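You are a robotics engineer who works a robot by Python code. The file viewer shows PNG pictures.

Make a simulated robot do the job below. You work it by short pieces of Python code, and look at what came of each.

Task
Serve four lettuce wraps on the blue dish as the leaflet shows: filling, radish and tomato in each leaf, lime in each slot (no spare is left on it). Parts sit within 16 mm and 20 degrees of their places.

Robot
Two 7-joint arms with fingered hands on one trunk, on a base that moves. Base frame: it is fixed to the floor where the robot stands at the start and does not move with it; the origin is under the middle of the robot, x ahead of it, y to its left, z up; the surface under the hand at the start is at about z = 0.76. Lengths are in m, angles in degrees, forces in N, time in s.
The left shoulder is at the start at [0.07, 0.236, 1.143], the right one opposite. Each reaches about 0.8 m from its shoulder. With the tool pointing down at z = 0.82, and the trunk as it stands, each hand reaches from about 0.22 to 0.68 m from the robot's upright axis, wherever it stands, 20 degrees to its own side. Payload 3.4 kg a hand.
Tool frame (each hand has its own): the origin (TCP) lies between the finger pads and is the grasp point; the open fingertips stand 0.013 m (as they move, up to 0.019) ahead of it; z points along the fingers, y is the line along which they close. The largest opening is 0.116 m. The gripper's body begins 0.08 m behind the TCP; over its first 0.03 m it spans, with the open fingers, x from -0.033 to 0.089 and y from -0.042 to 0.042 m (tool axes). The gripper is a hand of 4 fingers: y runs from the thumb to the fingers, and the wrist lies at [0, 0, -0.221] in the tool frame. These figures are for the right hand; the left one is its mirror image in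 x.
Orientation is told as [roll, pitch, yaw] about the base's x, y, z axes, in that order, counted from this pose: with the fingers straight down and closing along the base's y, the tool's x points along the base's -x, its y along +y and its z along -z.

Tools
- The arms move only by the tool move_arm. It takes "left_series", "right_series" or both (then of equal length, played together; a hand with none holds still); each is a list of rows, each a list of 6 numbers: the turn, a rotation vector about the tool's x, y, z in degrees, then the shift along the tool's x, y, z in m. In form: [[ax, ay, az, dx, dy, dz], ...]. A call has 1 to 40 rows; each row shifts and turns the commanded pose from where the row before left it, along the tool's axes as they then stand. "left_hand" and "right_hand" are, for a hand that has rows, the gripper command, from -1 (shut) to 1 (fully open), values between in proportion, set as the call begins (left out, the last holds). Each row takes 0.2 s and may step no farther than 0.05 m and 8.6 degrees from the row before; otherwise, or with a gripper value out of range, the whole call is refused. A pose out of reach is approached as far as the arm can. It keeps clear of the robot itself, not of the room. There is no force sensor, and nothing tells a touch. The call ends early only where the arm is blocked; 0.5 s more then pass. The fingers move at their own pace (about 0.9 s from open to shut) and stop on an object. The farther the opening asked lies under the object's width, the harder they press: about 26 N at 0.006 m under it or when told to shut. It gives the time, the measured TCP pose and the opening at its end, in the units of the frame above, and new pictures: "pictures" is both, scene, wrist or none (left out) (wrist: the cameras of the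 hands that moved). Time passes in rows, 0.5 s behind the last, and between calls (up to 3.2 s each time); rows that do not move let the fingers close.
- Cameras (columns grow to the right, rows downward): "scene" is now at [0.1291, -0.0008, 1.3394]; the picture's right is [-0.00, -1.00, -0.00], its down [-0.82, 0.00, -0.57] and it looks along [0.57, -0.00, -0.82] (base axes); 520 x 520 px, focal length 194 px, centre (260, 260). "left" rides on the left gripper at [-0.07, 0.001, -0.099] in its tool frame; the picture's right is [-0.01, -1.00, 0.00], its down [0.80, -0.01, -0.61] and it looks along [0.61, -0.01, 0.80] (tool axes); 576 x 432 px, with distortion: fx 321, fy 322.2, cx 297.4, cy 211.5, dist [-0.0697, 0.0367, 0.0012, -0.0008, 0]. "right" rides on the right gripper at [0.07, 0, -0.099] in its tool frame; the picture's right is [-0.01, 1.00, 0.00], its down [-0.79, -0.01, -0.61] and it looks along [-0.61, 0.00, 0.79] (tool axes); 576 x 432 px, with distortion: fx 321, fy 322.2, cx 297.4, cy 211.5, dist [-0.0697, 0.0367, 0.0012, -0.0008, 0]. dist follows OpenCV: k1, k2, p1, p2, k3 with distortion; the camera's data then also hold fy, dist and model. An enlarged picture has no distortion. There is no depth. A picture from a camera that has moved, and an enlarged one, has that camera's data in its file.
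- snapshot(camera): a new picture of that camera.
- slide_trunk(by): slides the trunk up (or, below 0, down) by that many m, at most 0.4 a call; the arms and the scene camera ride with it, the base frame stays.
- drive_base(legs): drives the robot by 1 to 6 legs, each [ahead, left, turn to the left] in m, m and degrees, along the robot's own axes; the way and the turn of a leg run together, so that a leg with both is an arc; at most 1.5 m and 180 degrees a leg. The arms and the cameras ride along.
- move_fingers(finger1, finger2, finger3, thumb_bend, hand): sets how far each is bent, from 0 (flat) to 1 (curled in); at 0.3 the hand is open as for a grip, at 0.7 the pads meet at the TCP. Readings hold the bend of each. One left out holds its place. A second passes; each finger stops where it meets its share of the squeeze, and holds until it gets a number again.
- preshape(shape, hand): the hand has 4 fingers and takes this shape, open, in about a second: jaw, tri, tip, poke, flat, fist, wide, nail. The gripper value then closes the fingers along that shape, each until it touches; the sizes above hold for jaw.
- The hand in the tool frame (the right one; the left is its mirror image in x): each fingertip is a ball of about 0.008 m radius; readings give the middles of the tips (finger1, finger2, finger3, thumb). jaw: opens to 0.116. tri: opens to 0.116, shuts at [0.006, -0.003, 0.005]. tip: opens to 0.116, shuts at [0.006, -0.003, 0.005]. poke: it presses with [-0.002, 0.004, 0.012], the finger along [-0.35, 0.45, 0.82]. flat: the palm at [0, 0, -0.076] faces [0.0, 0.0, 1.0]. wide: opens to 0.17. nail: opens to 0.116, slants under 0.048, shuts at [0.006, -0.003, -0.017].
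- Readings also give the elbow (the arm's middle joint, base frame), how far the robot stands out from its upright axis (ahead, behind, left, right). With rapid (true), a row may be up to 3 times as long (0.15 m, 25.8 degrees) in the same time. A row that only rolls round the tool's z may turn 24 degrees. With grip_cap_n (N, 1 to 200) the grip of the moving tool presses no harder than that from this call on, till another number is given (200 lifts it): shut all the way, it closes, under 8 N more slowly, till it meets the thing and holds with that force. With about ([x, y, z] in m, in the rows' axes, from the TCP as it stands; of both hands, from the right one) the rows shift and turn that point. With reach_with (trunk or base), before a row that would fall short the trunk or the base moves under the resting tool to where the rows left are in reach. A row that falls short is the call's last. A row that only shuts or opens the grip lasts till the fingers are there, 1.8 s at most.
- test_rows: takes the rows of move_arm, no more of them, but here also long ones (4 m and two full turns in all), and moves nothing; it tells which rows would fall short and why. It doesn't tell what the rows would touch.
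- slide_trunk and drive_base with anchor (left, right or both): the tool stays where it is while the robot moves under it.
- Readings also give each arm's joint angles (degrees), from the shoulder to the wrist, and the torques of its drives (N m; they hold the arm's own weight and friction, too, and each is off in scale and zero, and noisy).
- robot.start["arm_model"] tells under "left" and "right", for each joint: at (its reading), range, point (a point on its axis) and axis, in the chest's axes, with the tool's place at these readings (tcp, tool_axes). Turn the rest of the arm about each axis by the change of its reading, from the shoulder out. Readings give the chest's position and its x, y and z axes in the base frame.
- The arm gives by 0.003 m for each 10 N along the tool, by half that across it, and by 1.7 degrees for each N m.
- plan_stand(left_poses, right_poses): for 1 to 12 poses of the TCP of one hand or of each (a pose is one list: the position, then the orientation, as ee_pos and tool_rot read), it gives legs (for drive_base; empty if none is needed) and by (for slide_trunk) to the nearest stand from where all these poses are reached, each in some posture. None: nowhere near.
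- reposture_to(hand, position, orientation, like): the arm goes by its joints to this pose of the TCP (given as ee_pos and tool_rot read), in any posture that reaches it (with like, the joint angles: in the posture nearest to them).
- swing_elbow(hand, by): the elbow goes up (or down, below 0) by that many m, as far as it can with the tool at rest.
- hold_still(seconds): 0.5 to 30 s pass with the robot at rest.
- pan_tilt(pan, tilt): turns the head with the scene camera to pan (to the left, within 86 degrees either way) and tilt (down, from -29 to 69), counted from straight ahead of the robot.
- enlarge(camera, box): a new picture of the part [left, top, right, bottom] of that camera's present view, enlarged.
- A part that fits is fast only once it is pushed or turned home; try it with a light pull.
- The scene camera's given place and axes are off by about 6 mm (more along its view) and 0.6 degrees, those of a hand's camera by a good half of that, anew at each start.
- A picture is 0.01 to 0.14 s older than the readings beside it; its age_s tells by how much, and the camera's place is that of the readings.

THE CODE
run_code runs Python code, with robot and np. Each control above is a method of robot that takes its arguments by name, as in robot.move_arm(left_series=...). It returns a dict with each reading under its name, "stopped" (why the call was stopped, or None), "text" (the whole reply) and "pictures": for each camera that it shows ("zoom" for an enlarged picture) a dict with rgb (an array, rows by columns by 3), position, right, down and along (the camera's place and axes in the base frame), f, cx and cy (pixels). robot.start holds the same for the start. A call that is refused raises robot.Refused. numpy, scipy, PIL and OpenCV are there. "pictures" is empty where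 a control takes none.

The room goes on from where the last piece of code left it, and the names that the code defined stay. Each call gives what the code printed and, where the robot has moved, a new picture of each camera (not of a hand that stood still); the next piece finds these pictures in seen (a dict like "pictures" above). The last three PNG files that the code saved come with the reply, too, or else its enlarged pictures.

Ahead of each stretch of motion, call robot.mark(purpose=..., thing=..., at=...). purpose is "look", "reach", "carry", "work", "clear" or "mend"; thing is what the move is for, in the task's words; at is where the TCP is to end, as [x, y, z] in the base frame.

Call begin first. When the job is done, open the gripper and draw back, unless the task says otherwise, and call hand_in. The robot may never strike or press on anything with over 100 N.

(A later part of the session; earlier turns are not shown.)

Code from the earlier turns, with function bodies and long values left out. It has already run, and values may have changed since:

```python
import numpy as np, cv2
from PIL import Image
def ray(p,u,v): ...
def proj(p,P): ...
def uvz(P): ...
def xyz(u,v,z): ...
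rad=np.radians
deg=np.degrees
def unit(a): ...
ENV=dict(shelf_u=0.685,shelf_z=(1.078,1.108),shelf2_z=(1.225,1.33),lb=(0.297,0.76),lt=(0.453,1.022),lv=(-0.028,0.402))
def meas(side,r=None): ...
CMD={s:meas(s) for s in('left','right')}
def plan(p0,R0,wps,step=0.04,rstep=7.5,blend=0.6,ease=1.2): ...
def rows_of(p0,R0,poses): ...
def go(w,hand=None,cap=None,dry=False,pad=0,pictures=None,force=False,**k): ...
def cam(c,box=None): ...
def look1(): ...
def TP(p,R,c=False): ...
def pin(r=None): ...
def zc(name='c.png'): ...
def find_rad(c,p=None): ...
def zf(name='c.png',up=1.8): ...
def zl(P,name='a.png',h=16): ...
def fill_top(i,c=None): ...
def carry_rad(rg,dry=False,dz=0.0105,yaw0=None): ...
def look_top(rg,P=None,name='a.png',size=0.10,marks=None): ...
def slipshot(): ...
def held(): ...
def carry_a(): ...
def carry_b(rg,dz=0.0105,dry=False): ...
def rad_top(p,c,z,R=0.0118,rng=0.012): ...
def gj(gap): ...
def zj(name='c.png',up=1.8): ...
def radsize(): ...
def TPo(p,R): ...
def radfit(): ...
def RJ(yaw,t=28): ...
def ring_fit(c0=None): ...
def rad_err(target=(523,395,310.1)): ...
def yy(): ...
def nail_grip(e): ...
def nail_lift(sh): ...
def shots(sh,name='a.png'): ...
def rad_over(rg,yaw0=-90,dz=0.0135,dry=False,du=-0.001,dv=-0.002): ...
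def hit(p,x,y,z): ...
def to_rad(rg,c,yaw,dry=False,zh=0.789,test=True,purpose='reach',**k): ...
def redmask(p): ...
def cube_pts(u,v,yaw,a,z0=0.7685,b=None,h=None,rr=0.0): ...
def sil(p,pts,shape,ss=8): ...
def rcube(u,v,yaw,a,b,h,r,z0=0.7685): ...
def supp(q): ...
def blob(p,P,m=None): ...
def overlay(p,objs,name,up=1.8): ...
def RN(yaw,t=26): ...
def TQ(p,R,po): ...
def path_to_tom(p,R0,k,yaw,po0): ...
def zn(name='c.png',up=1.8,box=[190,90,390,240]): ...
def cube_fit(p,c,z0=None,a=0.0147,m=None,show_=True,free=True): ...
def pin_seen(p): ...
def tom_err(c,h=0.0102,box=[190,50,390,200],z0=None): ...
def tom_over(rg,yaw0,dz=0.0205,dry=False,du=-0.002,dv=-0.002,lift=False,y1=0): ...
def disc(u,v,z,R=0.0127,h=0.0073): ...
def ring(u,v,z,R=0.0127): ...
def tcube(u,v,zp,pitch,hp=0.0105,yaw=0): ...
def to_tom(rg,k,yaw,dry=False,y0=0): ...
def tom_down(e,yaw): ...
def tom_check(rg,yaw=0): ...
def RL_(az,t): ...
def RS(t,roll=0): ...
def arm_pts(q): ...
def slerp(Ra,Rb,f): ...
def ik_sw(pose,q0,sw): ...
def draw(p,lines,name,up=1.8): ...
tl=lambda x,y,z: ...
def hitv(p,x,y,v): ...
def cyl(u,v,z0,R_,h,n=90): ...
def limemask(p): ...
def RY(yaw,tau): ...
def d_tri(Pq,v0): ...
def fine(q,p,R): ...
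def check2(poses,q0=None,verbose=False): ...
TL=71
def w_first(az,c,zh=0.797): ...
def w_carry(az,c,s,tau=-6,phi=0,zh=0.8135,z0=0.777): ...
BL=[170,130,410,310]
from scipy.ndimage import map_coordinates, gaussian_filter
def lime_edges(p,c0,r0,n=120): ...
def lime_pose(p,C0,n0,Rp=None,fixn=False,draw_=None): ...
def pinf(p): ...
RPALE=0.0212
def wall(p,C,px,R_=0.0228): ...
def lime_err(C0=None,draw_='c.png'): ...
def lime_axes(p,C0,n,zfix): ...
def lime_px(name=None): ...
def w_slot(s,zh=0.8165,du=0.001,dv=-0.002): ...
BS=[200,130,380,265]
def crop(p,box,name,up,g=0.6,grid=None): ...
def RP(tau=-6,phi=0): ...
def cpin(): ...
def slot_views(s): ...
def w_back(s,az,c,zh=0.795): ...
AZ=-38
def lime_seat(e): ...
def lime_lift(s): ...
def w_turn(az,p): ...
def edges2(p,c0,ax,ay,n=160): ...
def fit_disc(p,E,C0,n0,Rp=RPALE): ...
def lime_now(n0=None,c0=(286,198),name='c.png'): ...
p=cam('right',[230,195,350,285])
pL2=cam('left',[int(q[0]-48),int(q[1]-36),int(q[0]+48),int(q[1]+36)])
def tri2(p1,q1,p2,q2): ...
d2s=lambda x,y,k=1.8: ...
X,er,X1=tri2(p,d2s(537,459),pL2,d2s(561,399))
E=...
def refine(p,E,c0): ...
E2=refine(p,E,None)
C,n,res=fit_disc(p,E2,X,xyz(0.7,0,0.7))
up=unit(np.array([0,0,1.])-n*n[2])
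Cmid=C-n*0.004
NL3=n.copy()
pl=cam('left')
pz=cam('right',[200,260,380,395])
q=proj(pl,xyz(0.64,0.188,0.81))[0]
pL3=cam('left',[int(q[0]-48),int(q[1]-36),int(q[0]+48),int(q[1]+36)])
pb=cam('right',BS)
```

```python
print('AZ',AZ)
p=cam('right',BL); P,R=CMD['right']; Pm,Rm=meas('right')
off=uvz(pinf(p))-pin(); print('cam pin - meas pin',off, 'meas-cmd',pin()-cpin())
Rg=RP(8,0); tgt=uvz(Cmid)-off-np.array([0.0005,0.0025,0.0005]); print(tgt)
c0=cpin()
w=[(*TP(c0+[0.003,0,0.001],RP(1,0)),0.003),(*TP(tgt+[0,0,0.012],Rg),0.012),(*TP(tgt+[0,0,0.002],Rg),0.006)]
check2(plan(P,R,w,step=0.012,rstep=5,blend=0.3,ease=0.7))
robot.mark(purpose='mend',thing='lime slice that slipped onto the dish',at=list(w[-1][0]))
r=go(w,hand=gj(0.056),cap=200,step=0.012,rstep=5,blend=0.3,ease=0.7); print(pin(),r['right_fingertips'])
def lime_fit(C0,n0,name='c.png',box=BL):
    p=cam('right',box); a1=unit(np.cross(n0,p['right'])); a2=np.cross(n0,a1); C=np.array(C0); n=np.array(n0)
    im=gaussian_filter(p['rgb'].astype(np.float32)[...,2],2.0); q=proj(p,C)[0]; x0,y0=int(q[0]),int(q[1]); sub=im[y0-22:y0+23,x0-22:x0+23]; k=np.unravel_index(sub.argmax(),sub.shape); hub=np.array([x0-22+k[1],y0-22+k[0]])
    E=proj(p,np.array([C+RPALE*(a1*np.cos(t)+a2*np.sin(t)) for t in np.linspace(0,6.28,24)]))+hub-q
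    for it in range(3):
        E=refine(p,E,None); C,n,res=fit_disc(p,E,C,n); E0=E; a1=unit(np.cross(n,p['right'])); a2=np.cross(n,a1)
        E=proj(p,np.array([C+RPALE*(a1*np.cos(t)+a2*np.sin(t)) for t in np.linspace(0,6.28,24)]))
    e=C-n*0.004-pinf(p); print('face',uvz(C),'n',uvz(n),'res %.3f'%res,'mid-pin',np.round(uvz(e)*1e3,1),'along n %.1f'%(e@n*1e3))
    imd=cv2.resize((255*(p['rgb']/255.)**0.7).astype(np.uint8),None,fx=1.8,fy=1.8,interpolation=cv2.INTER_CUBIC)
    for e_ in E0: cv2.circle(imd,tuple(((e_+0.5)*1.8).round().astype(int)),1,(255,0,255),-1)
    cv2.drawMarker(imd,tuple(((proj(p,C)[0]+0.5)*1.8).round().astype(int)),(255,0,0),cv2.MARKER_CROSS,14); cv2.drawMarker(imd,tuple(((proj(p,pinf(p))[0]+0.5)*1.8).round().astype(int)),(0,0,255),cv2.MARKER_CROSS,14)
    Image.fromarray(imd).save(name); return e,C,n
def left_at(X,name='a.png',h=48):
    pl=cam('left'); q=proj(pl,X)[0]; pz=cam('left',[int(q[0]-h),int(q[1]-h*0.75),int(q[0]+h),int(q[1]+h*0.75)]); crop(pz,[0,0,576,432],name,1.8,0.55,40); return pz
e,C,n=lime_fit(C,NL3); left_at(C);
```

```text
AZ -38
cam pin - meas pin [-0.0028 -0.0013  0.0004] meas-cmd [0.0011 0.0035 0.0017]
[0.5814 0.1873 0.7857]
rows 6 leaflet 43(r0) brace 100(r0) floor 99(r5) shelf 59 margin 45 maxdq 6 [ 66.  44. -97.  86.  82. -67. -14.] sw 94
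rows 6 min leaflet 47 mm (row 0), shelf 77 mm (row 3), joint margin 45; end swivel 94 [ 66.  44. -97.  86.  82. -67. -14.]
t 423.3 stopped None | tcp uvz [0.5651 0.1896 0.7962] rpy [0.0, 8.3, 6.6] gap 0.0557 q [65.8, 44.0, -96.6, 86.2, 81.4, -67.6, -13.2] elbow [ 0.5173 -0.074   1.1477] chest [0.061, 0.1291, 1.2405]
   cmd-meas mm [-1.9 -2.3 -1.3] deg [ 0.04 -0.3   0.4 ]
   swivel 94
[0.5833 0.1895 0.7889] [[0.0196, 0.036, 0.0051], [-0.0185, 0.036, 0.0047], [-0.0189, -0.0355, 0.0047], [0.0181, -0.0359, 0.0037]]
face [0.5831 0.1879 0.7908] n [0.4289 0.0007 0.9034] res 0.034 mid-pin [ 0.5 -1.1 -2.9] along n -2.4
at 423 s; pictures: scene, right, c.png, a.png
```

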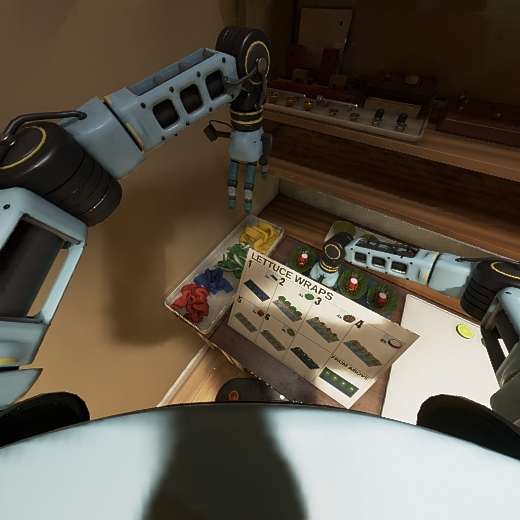

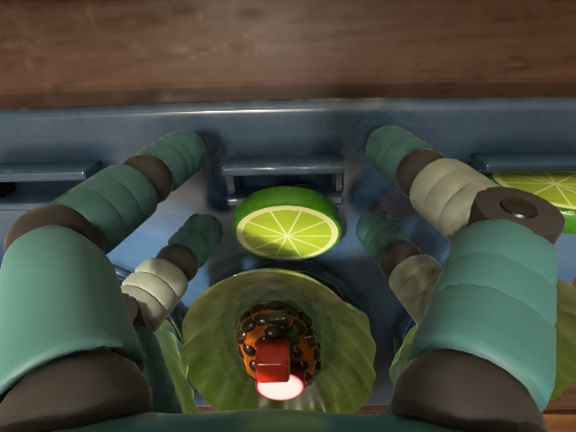

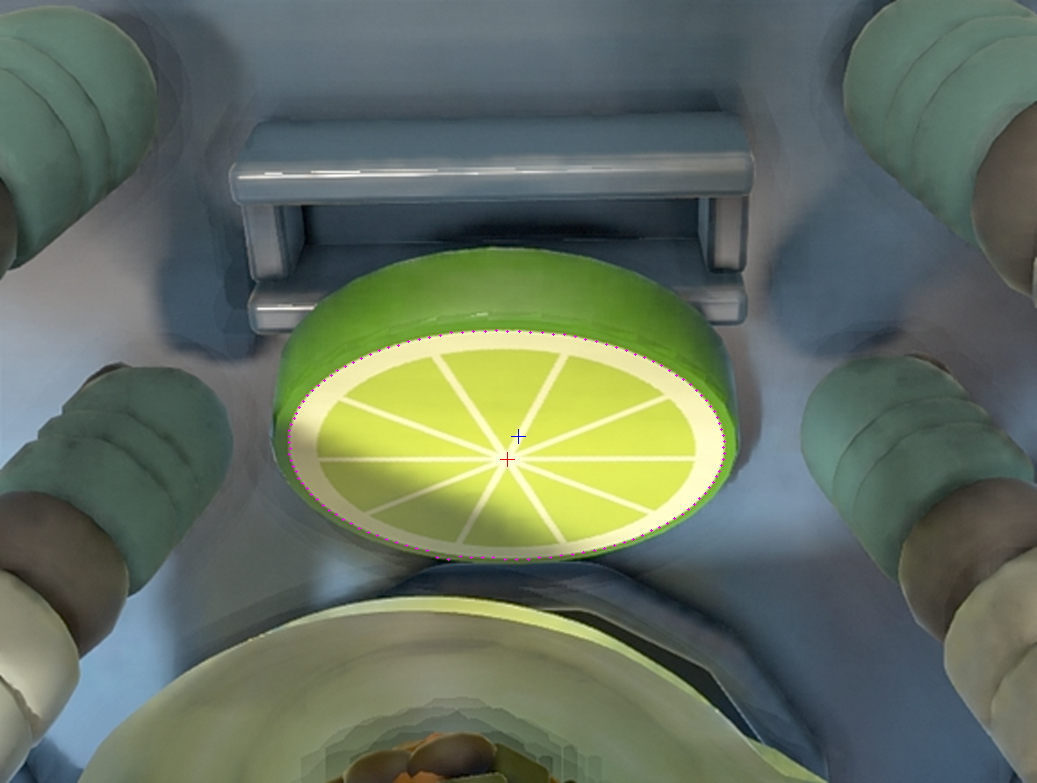

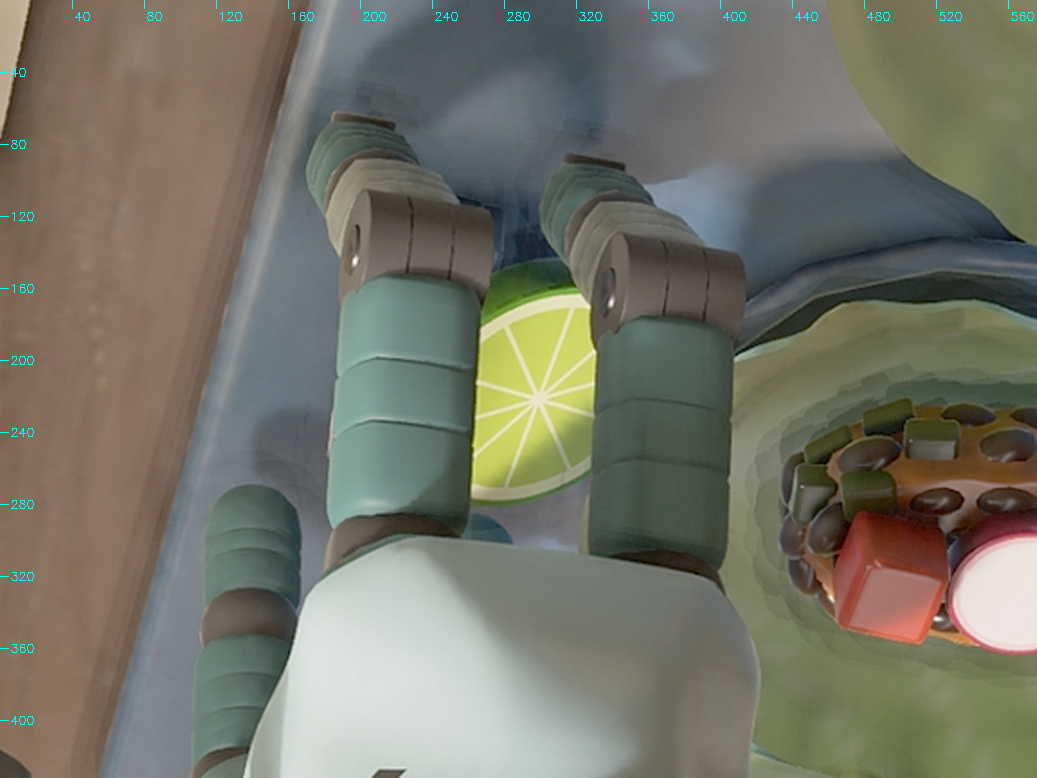

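```python
P,R=CMD['right']
r=go([(P+e+xyz(0,0,-0.0002),R,0.002)],hand=gj(0.049),ease=0.3); print(pin(),r['right_fingertips'])
e,C,n=lime_fit(C,n); left_at(C);
```

```text
rows 2 min leaflet 68 mm (row 1), shelf 81 mm (row 0), joint margin 48; end swivel 94 [ 65.  44. -97.  85.  81. -67. -14.]
t 424.2 stopped None | tcp uvz [0.5644 0.189  0.7944] rpy [0.0, 8.2, 6.6] gap 0.0488 q [65.5, 43.8, -96.7, 85.6, 81.3, -67.2, -13.5] elbow [ 0.52   -0.0749  1.1482] chest [0.0611, 0.129, 1.2404]
   cmd-meas mm [-0.7 -2.8 -2.6] deg [ 0.02 -0.2   0.4 ]
   swivel 94
[0.5826 0.1889 0.7871] [[0.0187, 0.0326, 0.0042], [-0.0186, 0.0336, 0.005], [-0.0189, -0.0337, 0.0045], [0.0179, -0.0321, 0.0042]]
face [0.5829 0.1886 0.7904] n [0.4227 0.0006 0.9063] res 0.032 mid-pin [0.2 0.2 0.3] along n 0.3
at 424 s; pictures: scene, right, c.png, a.png
```

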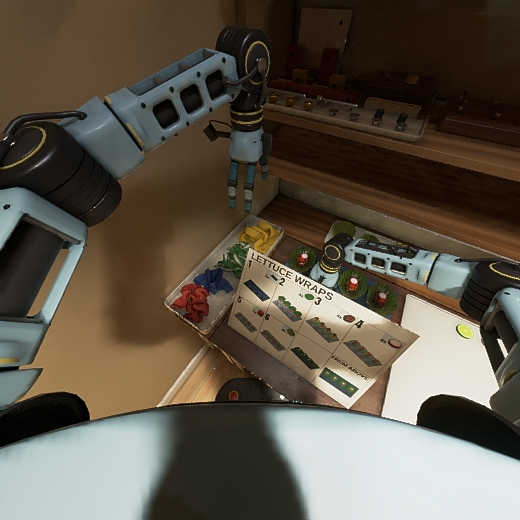

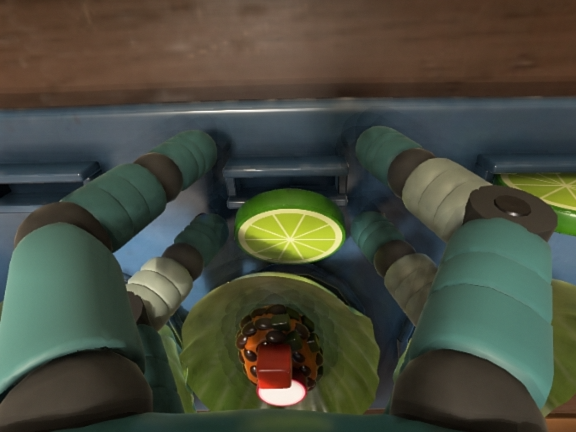

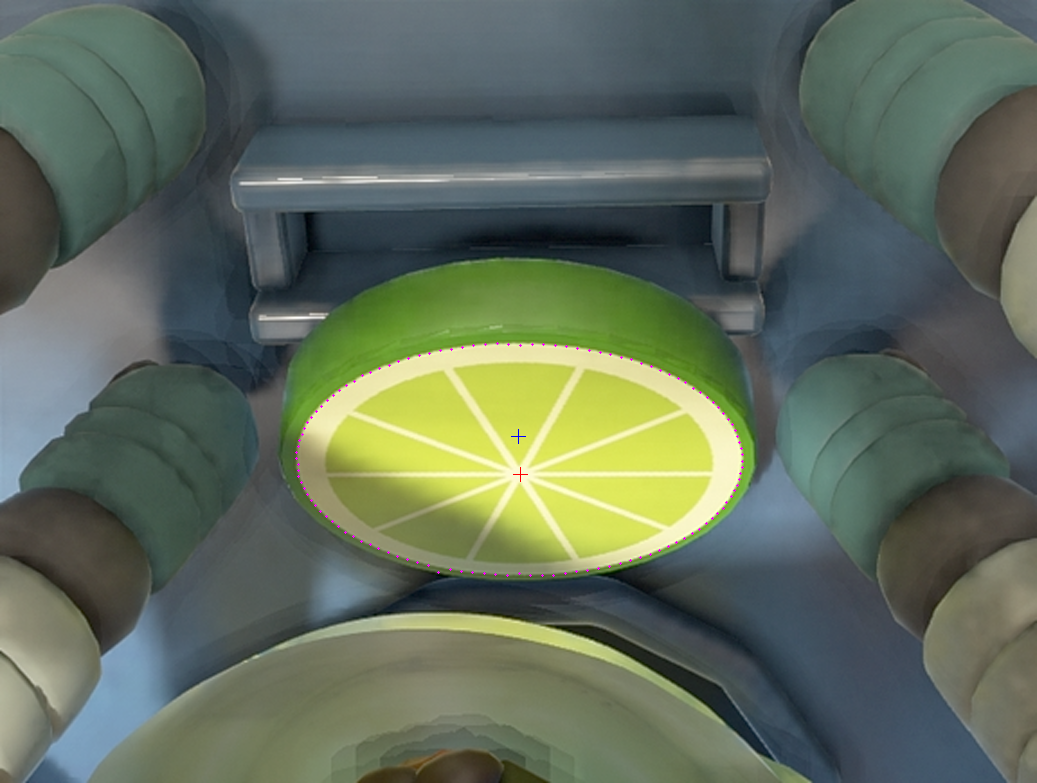

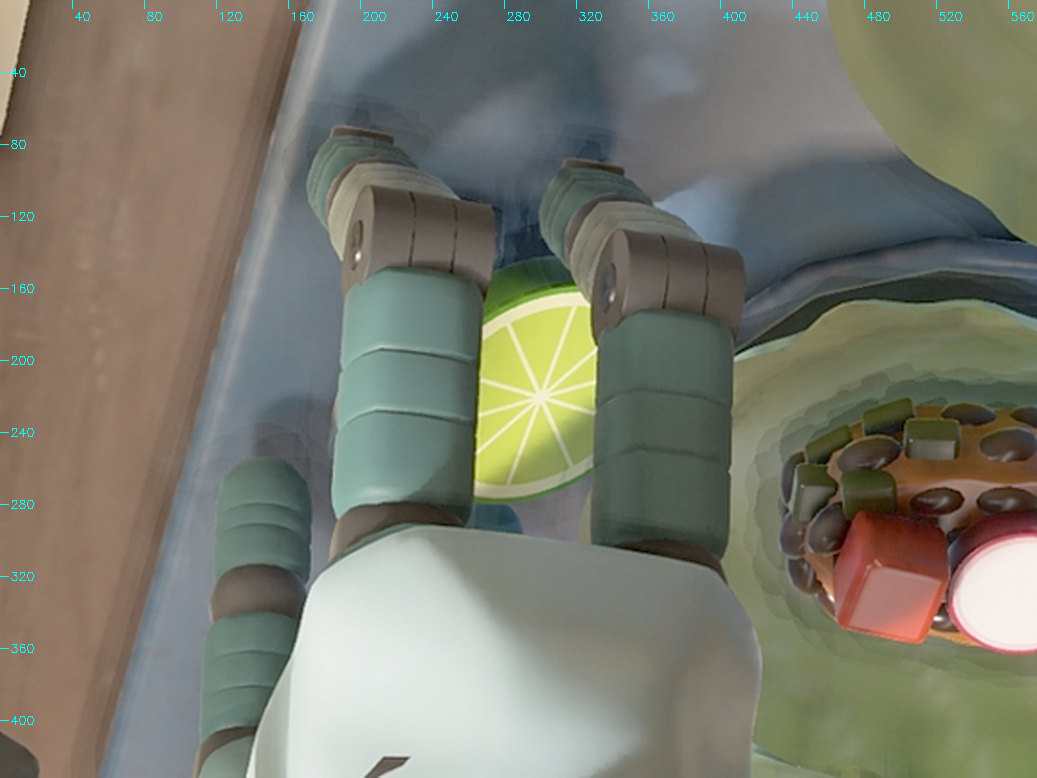

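```python
r=go([CMD['right']],hand=gj(0.038),cap=4,ease=0.01); print(pin(),r['right_fingertips'],r['right_bend'])
e,C,n=lime_fit(C,n); left_at(C);
```

```text
rows 1 min leaflet 68 mm (row 0), shelf 81 mm (row 0), joint margin 48; end swivel 94 [ 65.  44. -97.  85.  81. -67. -14.]
t 425.6 stopped None | tcp uvz [0.5642 0.189  0.7945] rpy [0.1, 8.2, 6.6] gap 0.0392 q [65.5, 43.8, -96.7, 85.7, 81.3, -67.2, -13.5] elbow [ 0.52   -0.0749  1.1482] chest [0.061, 0.129, 1.2405]
   cmd-meas mm [-0.5 -2.8 -2.7] deg [-0.07 -0.21  0.41]
   swivel 94
[0.5824 0.1889 0.7872] [[0.0198, 0.0257, 0.0041], [-0.0195, 0.0292, 0.0047], [-0.0195, -0.0299, 0.0051], [0.0185, -0.0271, 0.0047]] [0.57, 0.55, 0.56, 0.57]
face [0.5844 0.1882 0.7882] n [0.4107 0.0003 0.9118] res 0.033 mid-pin [ 2.  -0.1 -2. ] along n -1.0
at 426 s; pictures: scene, right, c.png, a.png
```

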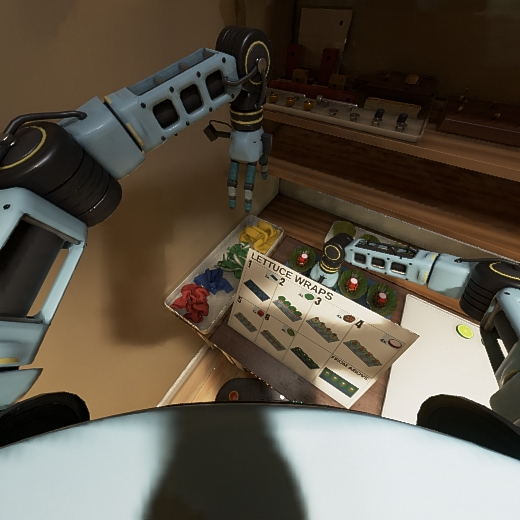

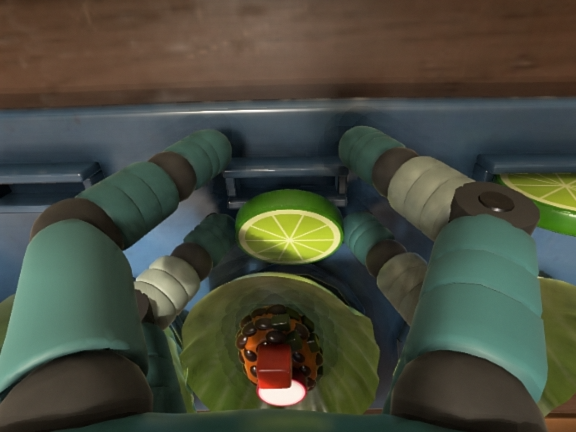

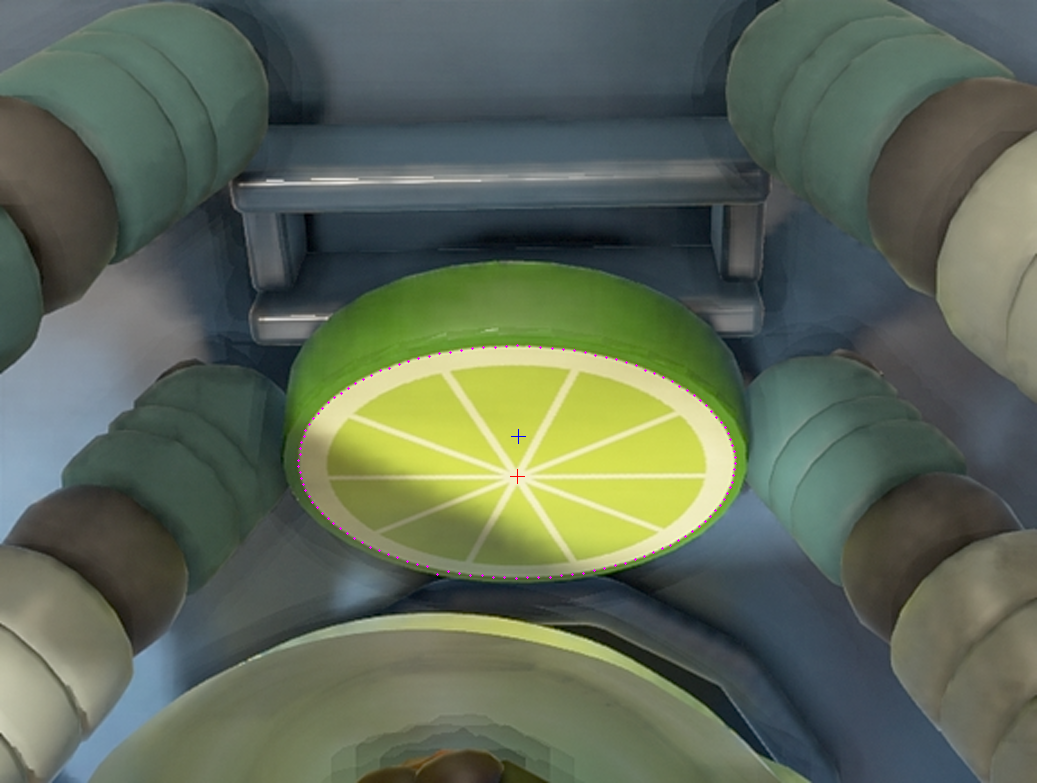

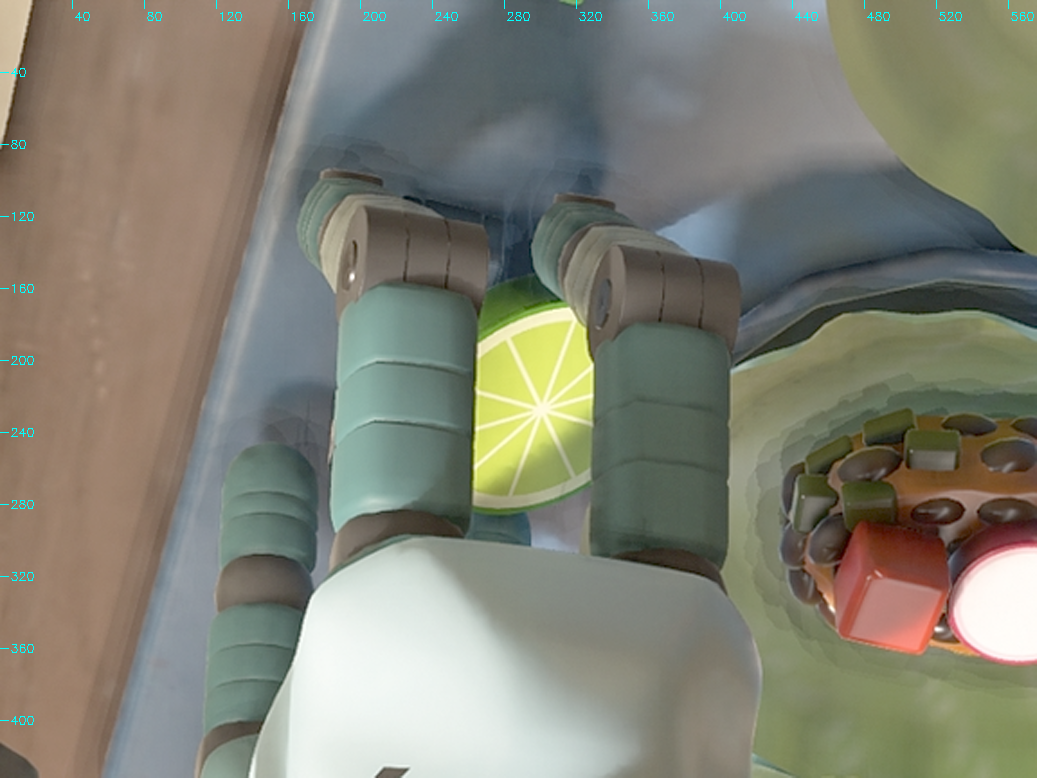

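```python
c0=cpin(); Rg=RP(8,0)
wl=[(*TP(c0+[-0.002,0,0.002],Rg),0.003),(*TP(c0+[-0.014,0,0.015],Rg),0.008),(*TP((0.565,c0[1]-0.002,0.818),RP(6,0)),0.012)]
ps=plan(*CMD['right'],wl,step=0.012,rstep=5,blend=0.3,ease=0.7); q1=check2(ps)
for S,az in [((0.635,-0.30),-30),((0.635,-0.30),-38),((0.62,-0.26),-30),((0.62,-0.26),-38),((0.61,-0.23),-38)]:
    Y=az+180
    wc=[TP((0.572,0.15,0.828),RP(3,0)),TP((0.582,0.04,0.83),RP(0,0)),TP((0.588,-0.05,0.83),RY(5,0)),TP((0.6,-0.16,0.825),RY(Y*0.45,0)),TP((S[0]-0.003,S[1]+0.01,0.81),RY(Y*0.92,0)),(*TP((*S,0.785),RY(Y,0)),0.015)]
    ps2=plan(*ps[-1],wc,rstep=8.2,blend=0.45); print(S,az); q2=check2(ps2,q1)
    wt=[TP((*S,0.79),RY(Y,10)),TP((*S,0.79),RY(Y,TL))]; ps3=plan(*ps2[-1],wt,rstep=8.2); q3=check2(ps3,q2)
    ps4=plan(*ps3[-1],w_turn(az,(*S,0.79)),rstep=8.2,blend=0.45); q4=check2(ps4,q3)
    check2(plan(*ps4[-1],w_slot(3,zh=0.8135),blend=0.45),q4)
```

```text
rows 6 leaflet 45(r5) brace 108(r3) floor 97(r0) shelf 63 margin 45 maxdq 3 [ 68.  48. -97.  96.  78. -70.  -7.] sw 93
(0.635, -0.3) -30
rows 26 leaflet 43(r1) brace 31(r3) floor 97(r25) shelf 23 margin -76 maxdq 13 [  63.   88. -115.   61.  122.  -45. -248.] sw 138
rows 10 leaflet 126(r9) brace 189(r9) floor 18(r9) shelf 42 margin -70 maxdq 30 [  62.   78. -147.   94.  -14.  -79.  -98.] sw 170
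rows 20 leaflet 59(r8) brace 127(r7) floor 26(r0) shelf 57 margin 1 maxdq 6 [  89.  103. -126.  110.   74.  -58.  -48.] sw 111
rows 12 leaflet 14(r11) brace 26(r5) floor 120(r11) shelf 70 margin 20 maxdq 8 [  84.   43. -121.  105.   67.  -59.   14.] sw 108
(0.635, -0.3) -38
rows 25 leaflet 43(r1) brace 31(r3) floor 97(r24) shelf 25 margin -68 maxdq 13 [  63.   88. -116.   61.  122.  -45. -240.] sw 138
rows 10 leaflet 115(r9) brace 166(r9) floor 18(r9) shelf 42 margin -62 maxdq 26 [  55.   78. -134.   94.   -6.  -80. -103.] sw 160
rows 20 leaflet 67(r7) brace 130(r6) floor 26(r0) shelf 52 margin 14 maxdq 6 [  76.  101. -115.  110.   76.  -56.  -48.] sw 115
rows 12 leaflet 16(r11) brace 26(r5) floor 120(r11) shelf 69 margin 28 maxdq 8 [  76.   46. -111.  105.   63.  -65.   11.] sw 100
(0.62, -0.26) -30
rows 26 leaflet 43(r1) brace 31(r3) floor 97(r25) shelf 30 margin -62 maxdq 12 [  63.   92. -113.   74.  109.  -44. -234.] sw 132
rows 10 leaflet 85(r9) brace 149(r9) floor 18(r9) shelf 47 margin -56 maxdq 25 [  56.   77. -139.   99.  -13.  -85. -103.] sw 163
rows 20 leaflet 38(r7) brace 100(r7) floor 26(r0) shelf 60 margin 9 maxdq 6 [  78.  101. -116.  110.   76.  -56.  -48.] sw 114
rows 12 leaflet 15(r11) brace 26(r5) floor 120(r11) shelf 70 margin 28 maxdq 8 [  77.   46. -112.  105.   64.  -64.   11.] sw 101
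(0.62, -0.26) -38
rows 25 leaflet 43(r1) brace 31(r3) floor 97(r24) shelf 32 margin -54 maxdq 12 [  63.   93. -113.   74.  109.  -44. -226.] sw 133
rows 10 leaflet 77(r9) brace 125(r9) floor 18(r9) shelf 47 margin -48 maxdq 23 [  52.   76. -130.   99.   -5.  -87. -105.] sw 154
rows 20 leaflet 44(r6) brace 100(r6) floor 26(r0) shelf 56 margin 18 maxdq 6 [  70.  101. -109.  110.   77.  -55.  -47.] sw 116
rows 12 leaflet 16(r11) brace 26(r5) floor 120(r11) shelf 69 margin 28 maxdq 8 [  72.   47. -105.  105.   61.  -67.   10.] sw 96
(0.61, -0.23) -38
rows 25 leaflet 43(r1) brace 31(r3) floor 97(r24) shelf 36 margin -45 maxdq 12 [  63.   94. -111.   81.  102.  -43. -217.] sw 130
rows 10 leaflet 53(r9) brace 94(r9) floor 18(r9) shelf 51 margin -38 maxdq 21 [  50.   74. -126.  102.   -4.  -92. -107.] sw 148
rows 20 leaflet 27(r5) brace 78(r5) floor 26(r0) shelf 58 margin 21 maxdq 6 [  65.  100. -105.  110.   78.  -54.  -47.] sw 117
rows 12 leaflet 17(r11) brace 26(r5) floor 120(r11) shelf 69 margin 28 maxdq 8 [  68.   48. -101.  105.   60.  -69.    8.] sw 93
at 426 s; pictures: none, as the robot has not moved
```

```python
def w_regrip(S,y,az):
    R0=RY(y,0); R1=RY(az+180,TL); f=lambda x: slerp(R0,R1,x)
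    return [(*TP((*S,0.80),f(0.03)),0.02),TP((*S,0.815),f(0.3)),TP((*S,0.812),f(0.8)),(*TP((S[0]+0.001,S[1]-0.001,0.792),R1),0.025)]
for S,az,Y in [((0.62,-0.26),-38,50),((0.62,-0.26),-38,70),((0.63,-0.28),-38,60),((0.61,-0.25),-42,60)]:
    wc=[TP((0.574,0.15,0.828),RP(3,0)),TP((0.584,0.04,0.83),RP(0,0)),TP((0.59,-0.05,0.83),RY(4,0)),TP((0.6,-0.16,0.825),RY(Y*0.5,0)),TP((S[0]-0.003,S[1]+0.01,0.81),RY(Y*0.95,0)),(*TP((*S,0.785),RY(Y,0)),0.015)]
    ps2=plan(*ps[-1],wc,rstep=8.2,blend=0.45); print(S,az,Y); q2=check2(ps2,q1)
    ps3=plan(*ps2[-1],w_regrip(S,Y,az),rstep=8.2,blend=0.45); q3=check2(ps3,q2)
    print('  lowest tip',min((uvz(P_+R_@np.array([sx*0.019,sy*0.036,0.0046]))[2]) for P_,R_ in ps3[2:] for sx in (-1,1) for sy in (-1,1)))
    ps4=plan(*ps3[-1],w_turn(az,(*S,0.79)),rstep=8.2,blend=0.45); q4=check2(ps4,q3)
    check2(plan(*ps4[-1],w_slot(3,zh=0.8135),blend=0.45),q4)
ps_=cam('scene'); 
for S in [(0.62,-0.26),(0.55,-0.26),(0.62,-0.15)]: print(proj(ps_,xyz(*S,0.768)))
print(ENV)
```

```text
(0.62, -0.26) -38 50
rows 15 leaflet 44(r0) brace 33(r3) floor 97(r14) shelf 52 margin 29 maxdq 17 [  64.   97. -114.   81.  106.  -41. -131.] sw 133
rows 16 leaflet 77(r14) brace 124(r14) floor 20(r15) shelf 48 margin 27 maxdq 11 [  44.   78. -120.   99.   -7.  -87. -108.] sw 151
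  lowest tip 0.792
rows 20 leaflet 44(r6) brace 100(r6) floor 28(r0) shelf 56 margin 25 maxdq 6 [  61.  100. -101.  110.   78.  -53.  -47.] sw 118
rows 12 leaflet 18(r11) brace 26(r5) floor 120(r11) shelf 69 margin 28 maxdq 8 [ 65.  48. -98. 105.  59. -71.   7.] sw 91
(0.62, -0.26) -38 70
rows 17 leaflet 44(r0) brace 33(r3) floor 97(r16) shelf 48 margin 19 maxdq 15 [  64.   96. -114.   79.  107.  -42. -153.] sw 133
rows 14 leaflet 77(r12) brace 125(r12) floor 20(r13) shelf 47 margin 21 maxdq 13 [  45.   78. -121.   99.   -7.  -87. -108.] sw 151
  lowest tip 0.792
rows 20 leaflet 44(r6) brace 100(r6) floor 28(r0) shelf 56 margin 25 maxdq 6 [  61.  100. -102.  110.   78.  -53.  -47.] sw 118
rows 12 leaflet 17(r11) brace 26(r5) floor 120(r11) shelf 69 margin 28 maxdq 8 [ 66.  48. -98. 105.  59. -70.   7.] sw 91
(0.63, -0.28) -38 60
rows 16 leaflet 44(r0) brace 33(r3) floor 97(r15) shelf 45 margin 23 maxdq 17 [  64.   95. -116.   73.  113.  -42. -149.] sw 135
rows 15 leaflet 97(r13) brace 146(r13) floor 20(r14) shelf 41 margin 25 maxdq 12 [  45.   79. -121.   97.   -7.  -83. -107.] sw 153
  lowest tip 0.792
rows 20 leaflet 57(r6) brace 116(r6) floor 28(r0) shelf 53 margin 27 maxdq 6 [  63.  100. -103.  110.   78.  -53.  -47.] sw 118
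rows 12 leaflet 17(r11) brace 26(r5) floor 120(r11) shelf 69 margin 28 maxdq 8 [ 67.  48. -99. 105.  59. -70.   8.] sw 92
(0.61, -0.25) -42 60
rows 16 leaflet 44(r0) brace 33(r3) floor 97(r15) shelf 56 margin 29 maxdq 15 [  63.   98. -114.   84.  103.  -41. -138.] sw 133
rows 15 leaflet 66(r12) brace 105(r14) floor 20(r14) shelf 55 margin 24 maxdq 11 [  45.   76. -119.  101.   -2.  -91. -108.] sw 146
  lowest tip 0.792
rows 19 leaflet 38(r5) brace 90(r5) floor 28(r0) shelf 56 margin 22 maxdq 6 [  60.  100. -100.  110.   79.  -53.  -47.] sw 118
rows 12 leaflet 18(r11) brace 26(r5) floor 120(r11) shelf 69 margin 28 maxdq 8 [ 64.  48. -96. 105.  58. -71.   7.] sw 90
[[451.9485 352.1506]]
[[450.3916 373.4631]]
[[414.1757 332.449 ]]
{'shelf_u': 0.697, 'shelf_z': (1.076, 1.096), 'shelf2_z': (1.225, 1.33), 'lb': (0.297, 0.76), 'lt': (0.454, 1.022), 'lv': (-0.028, 0.402)}
at 426 s; pictures: none, as the robot has not moved
```

```python
S=(0.63,-0.28); AZ=-38; Y=60
robot.mark(purpose='mend',thing='lime slice that slipped, to the tray for a new grip',at=list(TP((*S,0.779),RY(Y,0))[0]))
r=go(wl,step=0.012,rstep=5,blend=0.3,ease=0.7); print(pin(),r['right_fingertips'])
p=cam('right',BL); Rm=meas('right')[1]
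e,C,n=lime_fit(pinf(p)+n*0.004,n); left_at(C);
```

```text
rows 6 min leaflet 48 mm (row 5), shelf 82 mm (row 0), joint margin 45; end swivel 93 [ 68.  48. -97.  96.  78. -70.  -7.]
t 427.4 stopped None | tcp uvz [0.5474 0.1859 0.8261] rpy [0.1, 6.3, 6.6] gap 0.0387 q [68.0, 48.3, -96.0, 96.5, 78.5, -70.2, -6.7] elbow [ 0.5156 -0.0941  1.1604] chest [0.061, 0.129, 1.2405]
   cmd-meas mm [-0.8 -1.6 -1.5] deg [-0.06 -0.31  0.41]
   swivel 93
[0.5658 0.1857 0.8194] [[0.0195, 0.0264, 0.0046], [-0.019, 0.0282, 0.0058], [-0.0187, -0.0275, 0.0051], [0.0185, -0.0271, 0.0047]]
face [0.5689 0.1861 0.8216] n [0.3741 0.0014 0.9274] res 0.028 mid-pin [ 3.1 -0.1 -3.4] along n -2.0
at 427 s; pictures: scene, right, c.png, a.png
```

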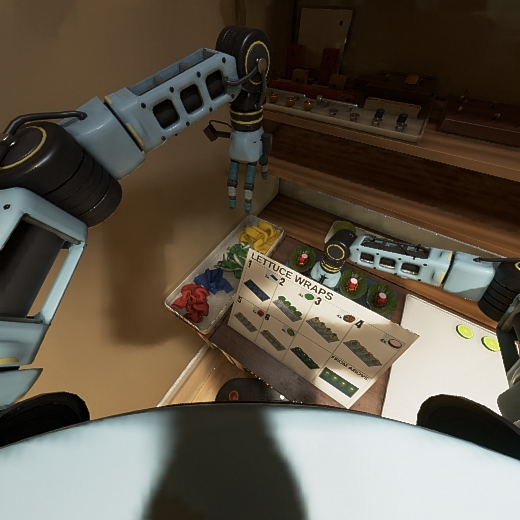

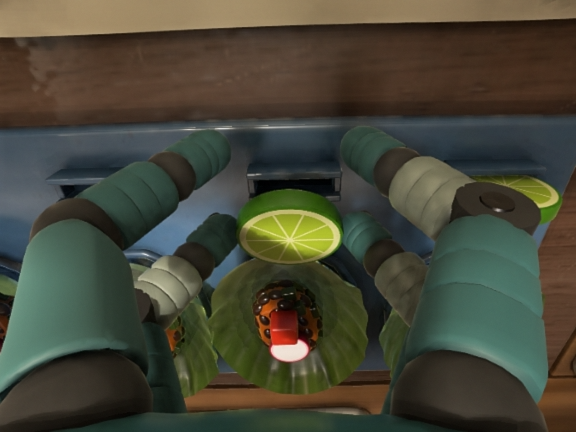

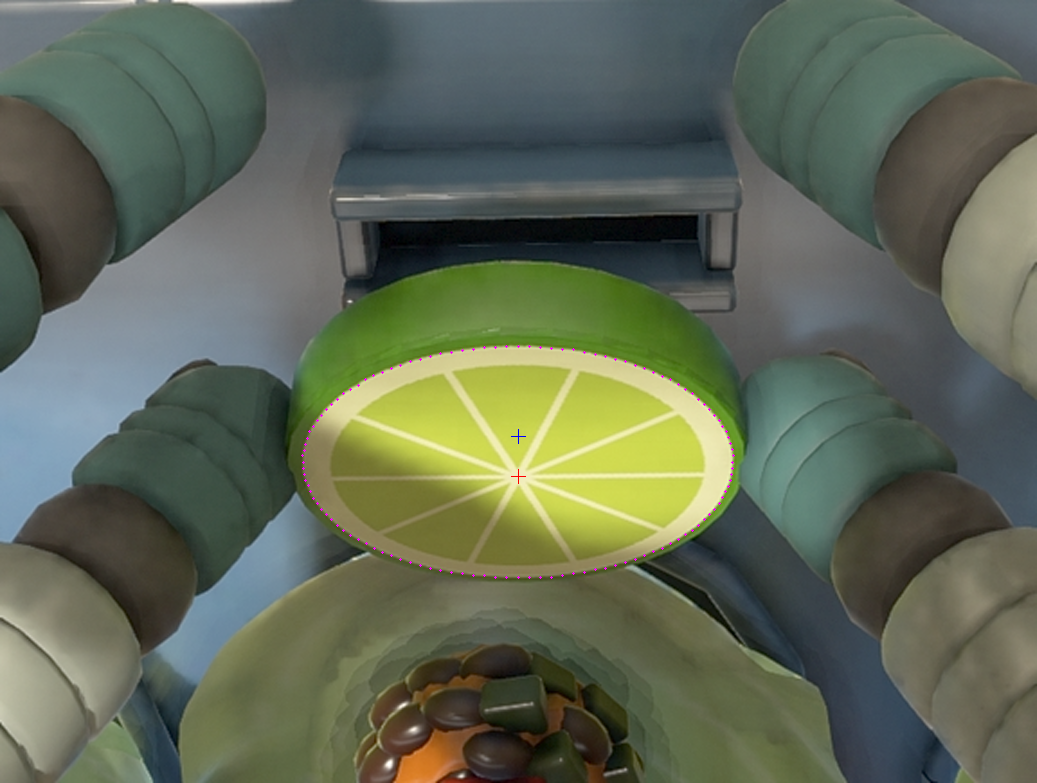

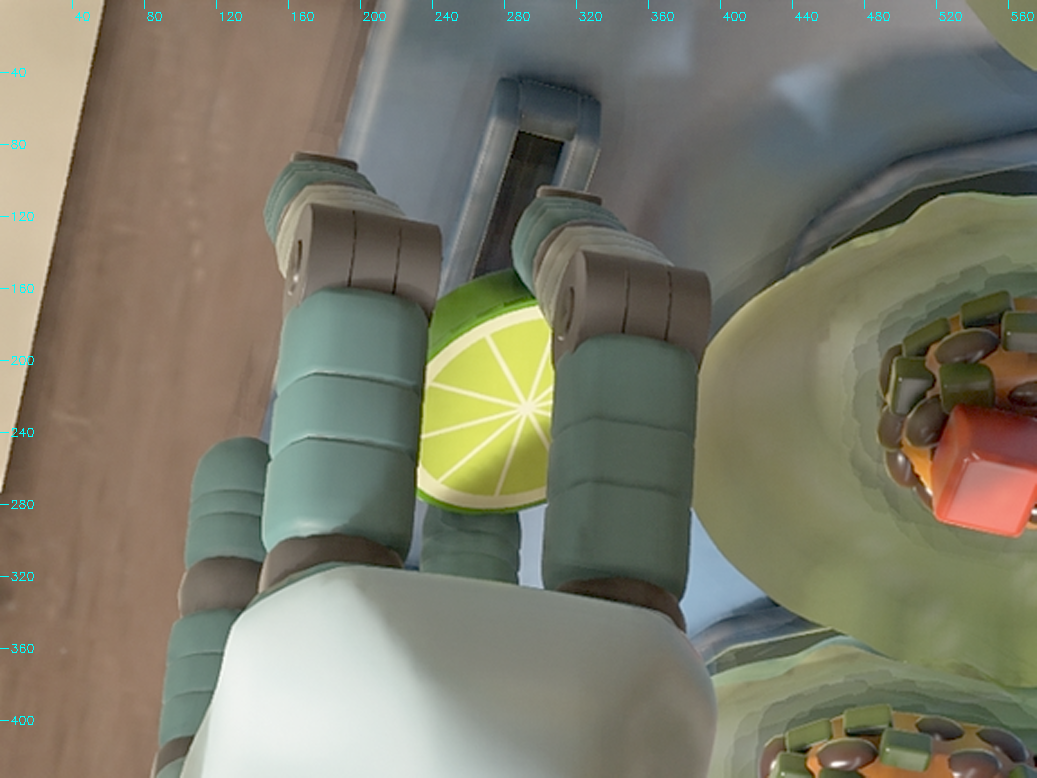

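```python
wc=[TP((0.572,0.15,0.833),RP(3,0)),TP((0.582,0.04,0.836),RP(0,0)),TP((0.588,-0.05,0.836),RY(4,0)),TP((0.6,-0.16,0.828),RY(Y*0.5,0)),TP((S[0]-0.003,S[1]+0.01,0.81),RY(Y*0.95,0)),(*TP((*S,0.786),RY(Y,0)),0.015)]
check2(plan(*CMD['right'],wc,rstep=8.2,blend=0.45))
r=go(wc,rstep=8.2,blend=0.45); print(pin(),r['right_fingertips'])
p=cam('right',BL); R2=meas('right')[1]; n=R2@Rm.T@n
e,C,n=lime_fit(pinf(p)+n*0.004,n); print(uvz(pinf(p)))
```

```text
rows 16 leaflet 41(r1) brace 33(r3) floor 98(r15) shelf 45 margin 23 maxdq 17 [  64.   95. -115.   73.  113.  -42. -149.] sw 135
rows 16 min leaflet 45 mm (row 1), shelf 52 mm (row 13), joint margin 23; end swivel 135 [  64.   95. -115.   73.  113.  -42. -149.]
t 431.2 stopped None | tcp uvz [ 0.6202 -0.2935  0.7899] rpy [0.3, 0.0, 66.6] gap 0.0383 q [59.4, 96.1, -110.4, 75.5, 111.6, -42.7, -147.5] elbow [ 0.4031 -0.275   1.2324] chest [0.0603, 0.1263, 1.2372]
   cmd-meas mm [ 0.3 -3.   0.7] deg [-0.12 -0.28  0.4 ]
   swivel 135
[ 0.6298 -0.2771  0.7853] [[0.0195, 0.0264, 0.0046], [-0.019, 0.0282, 0.0058], [-0.0198, -0.0267, 0.0045], [0.0185, -0.0271, 0.0047]]
face [ 0.6301 -0.281   0.7859] n [0.1436 0.2216 0.9645] res 0.350 mid-pin [ 2.1 -2.6 -5.3] along n -5.3
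[ 0.6273 -0.2793  0.7873]
at 431 s; pictures: scene, right, c.png
```

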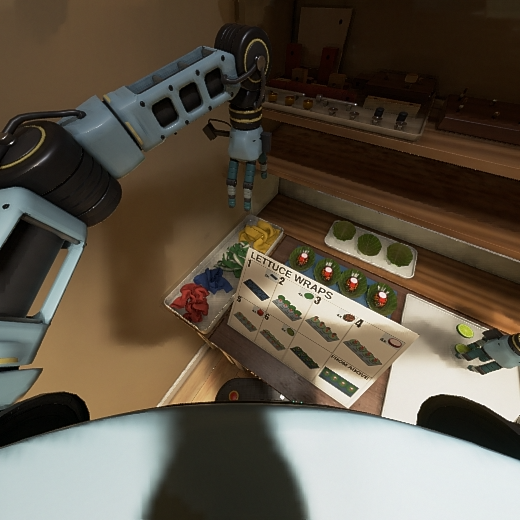

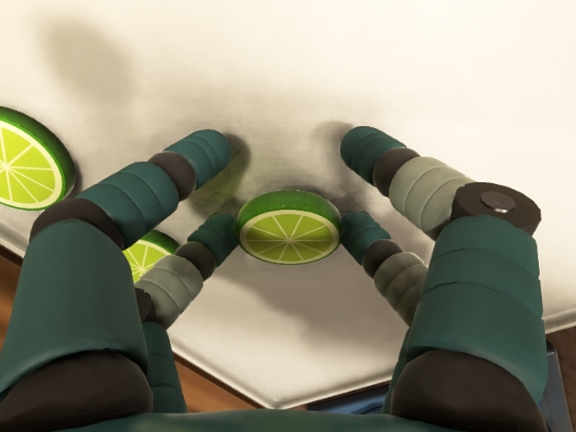

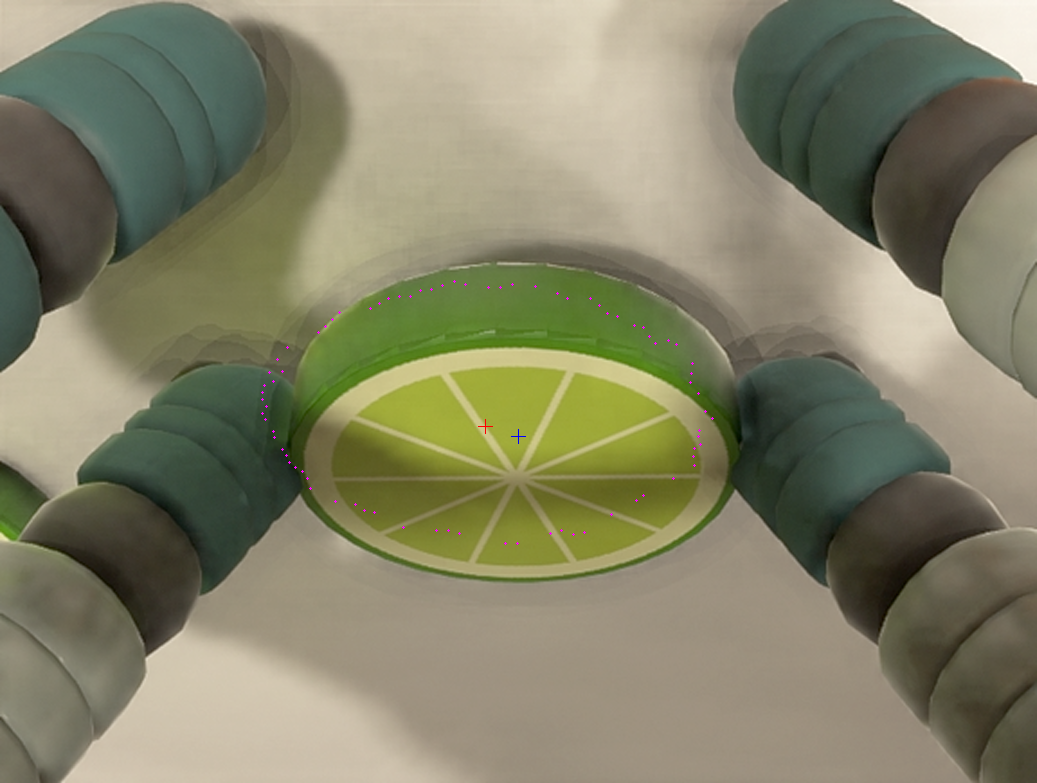

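```python
P,R=CMD['right']
r=go([(P+xyz(0,0,-0.0075),R,0.004)],ease=0.5); print(pin(),r['right_joint torques'])
r=go([CMD['right']],hand=gj(0.056),cap=200,ease=0.01); print(r['right_fingertips'])
p=cam('right',BL); crop(p,[0,0,576,432],'c.png',1.8,0.8,40)
```

```text
rows 3 min leaflet 216 mm (row 2), shelf 61 mm (row 0), joint margin 23; end swivel 136 [  59.   94. -111.   73.  114.  -42. -149.]
t 432.1 stopped None | tcp uvz [ 0.6195 -0.2926  0.7834] rpy [0.3, 0.1, 66.6] gap 0.0383 q [58.9, 94.8, -111.2, 74.2, 112.9, -41.6, -148.1] elbow [ 0.411  -0.2733  1.2281] chest [0.0603, 0.1264, 1.2372]
   cmd-meas mm [ 1.  -3.9 -0.3] deg [-0.03 -0.32  0.4 ]
   swivel 136
[ 0.6291 -0.2762  0.7788] [1.62, 6.68, 3.03, -1.88, 0.01, 0.06, -0.04]
rows 1 min leaflet 216 mm (row 0), shelf 65 mm (row 0), joint margin 23; end swivel 136 [  59.   94. -111.   73.  114.  -42. -149.]
t 433.1 stopped None | tcp uvz [ 0.6195 -0.2925  0.7835] rpy [0.2, 0.1, 66.5] gap 0.0544 q [58.9, 94.8, -111.2, 74.2, 112.8, -41.6, -148.1] elbow [ 0.411  -0.2733  1.2281] chest [0.0602, 0.1264, 1.2372]
   cmd-meas mm [ 1.  -4.  -0.4] deg [ 0.01 -0.22  0.5 ]
   swivel 136
[[0.0185, 0.0343, 0.0038], [-0.0184, 0.0343, 0.0042], [-0.019, -0.0339, 0.0031], [0.0178, -0.0361, 0.0045]]
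at 433 s; pictures: scene, right, c.png
```

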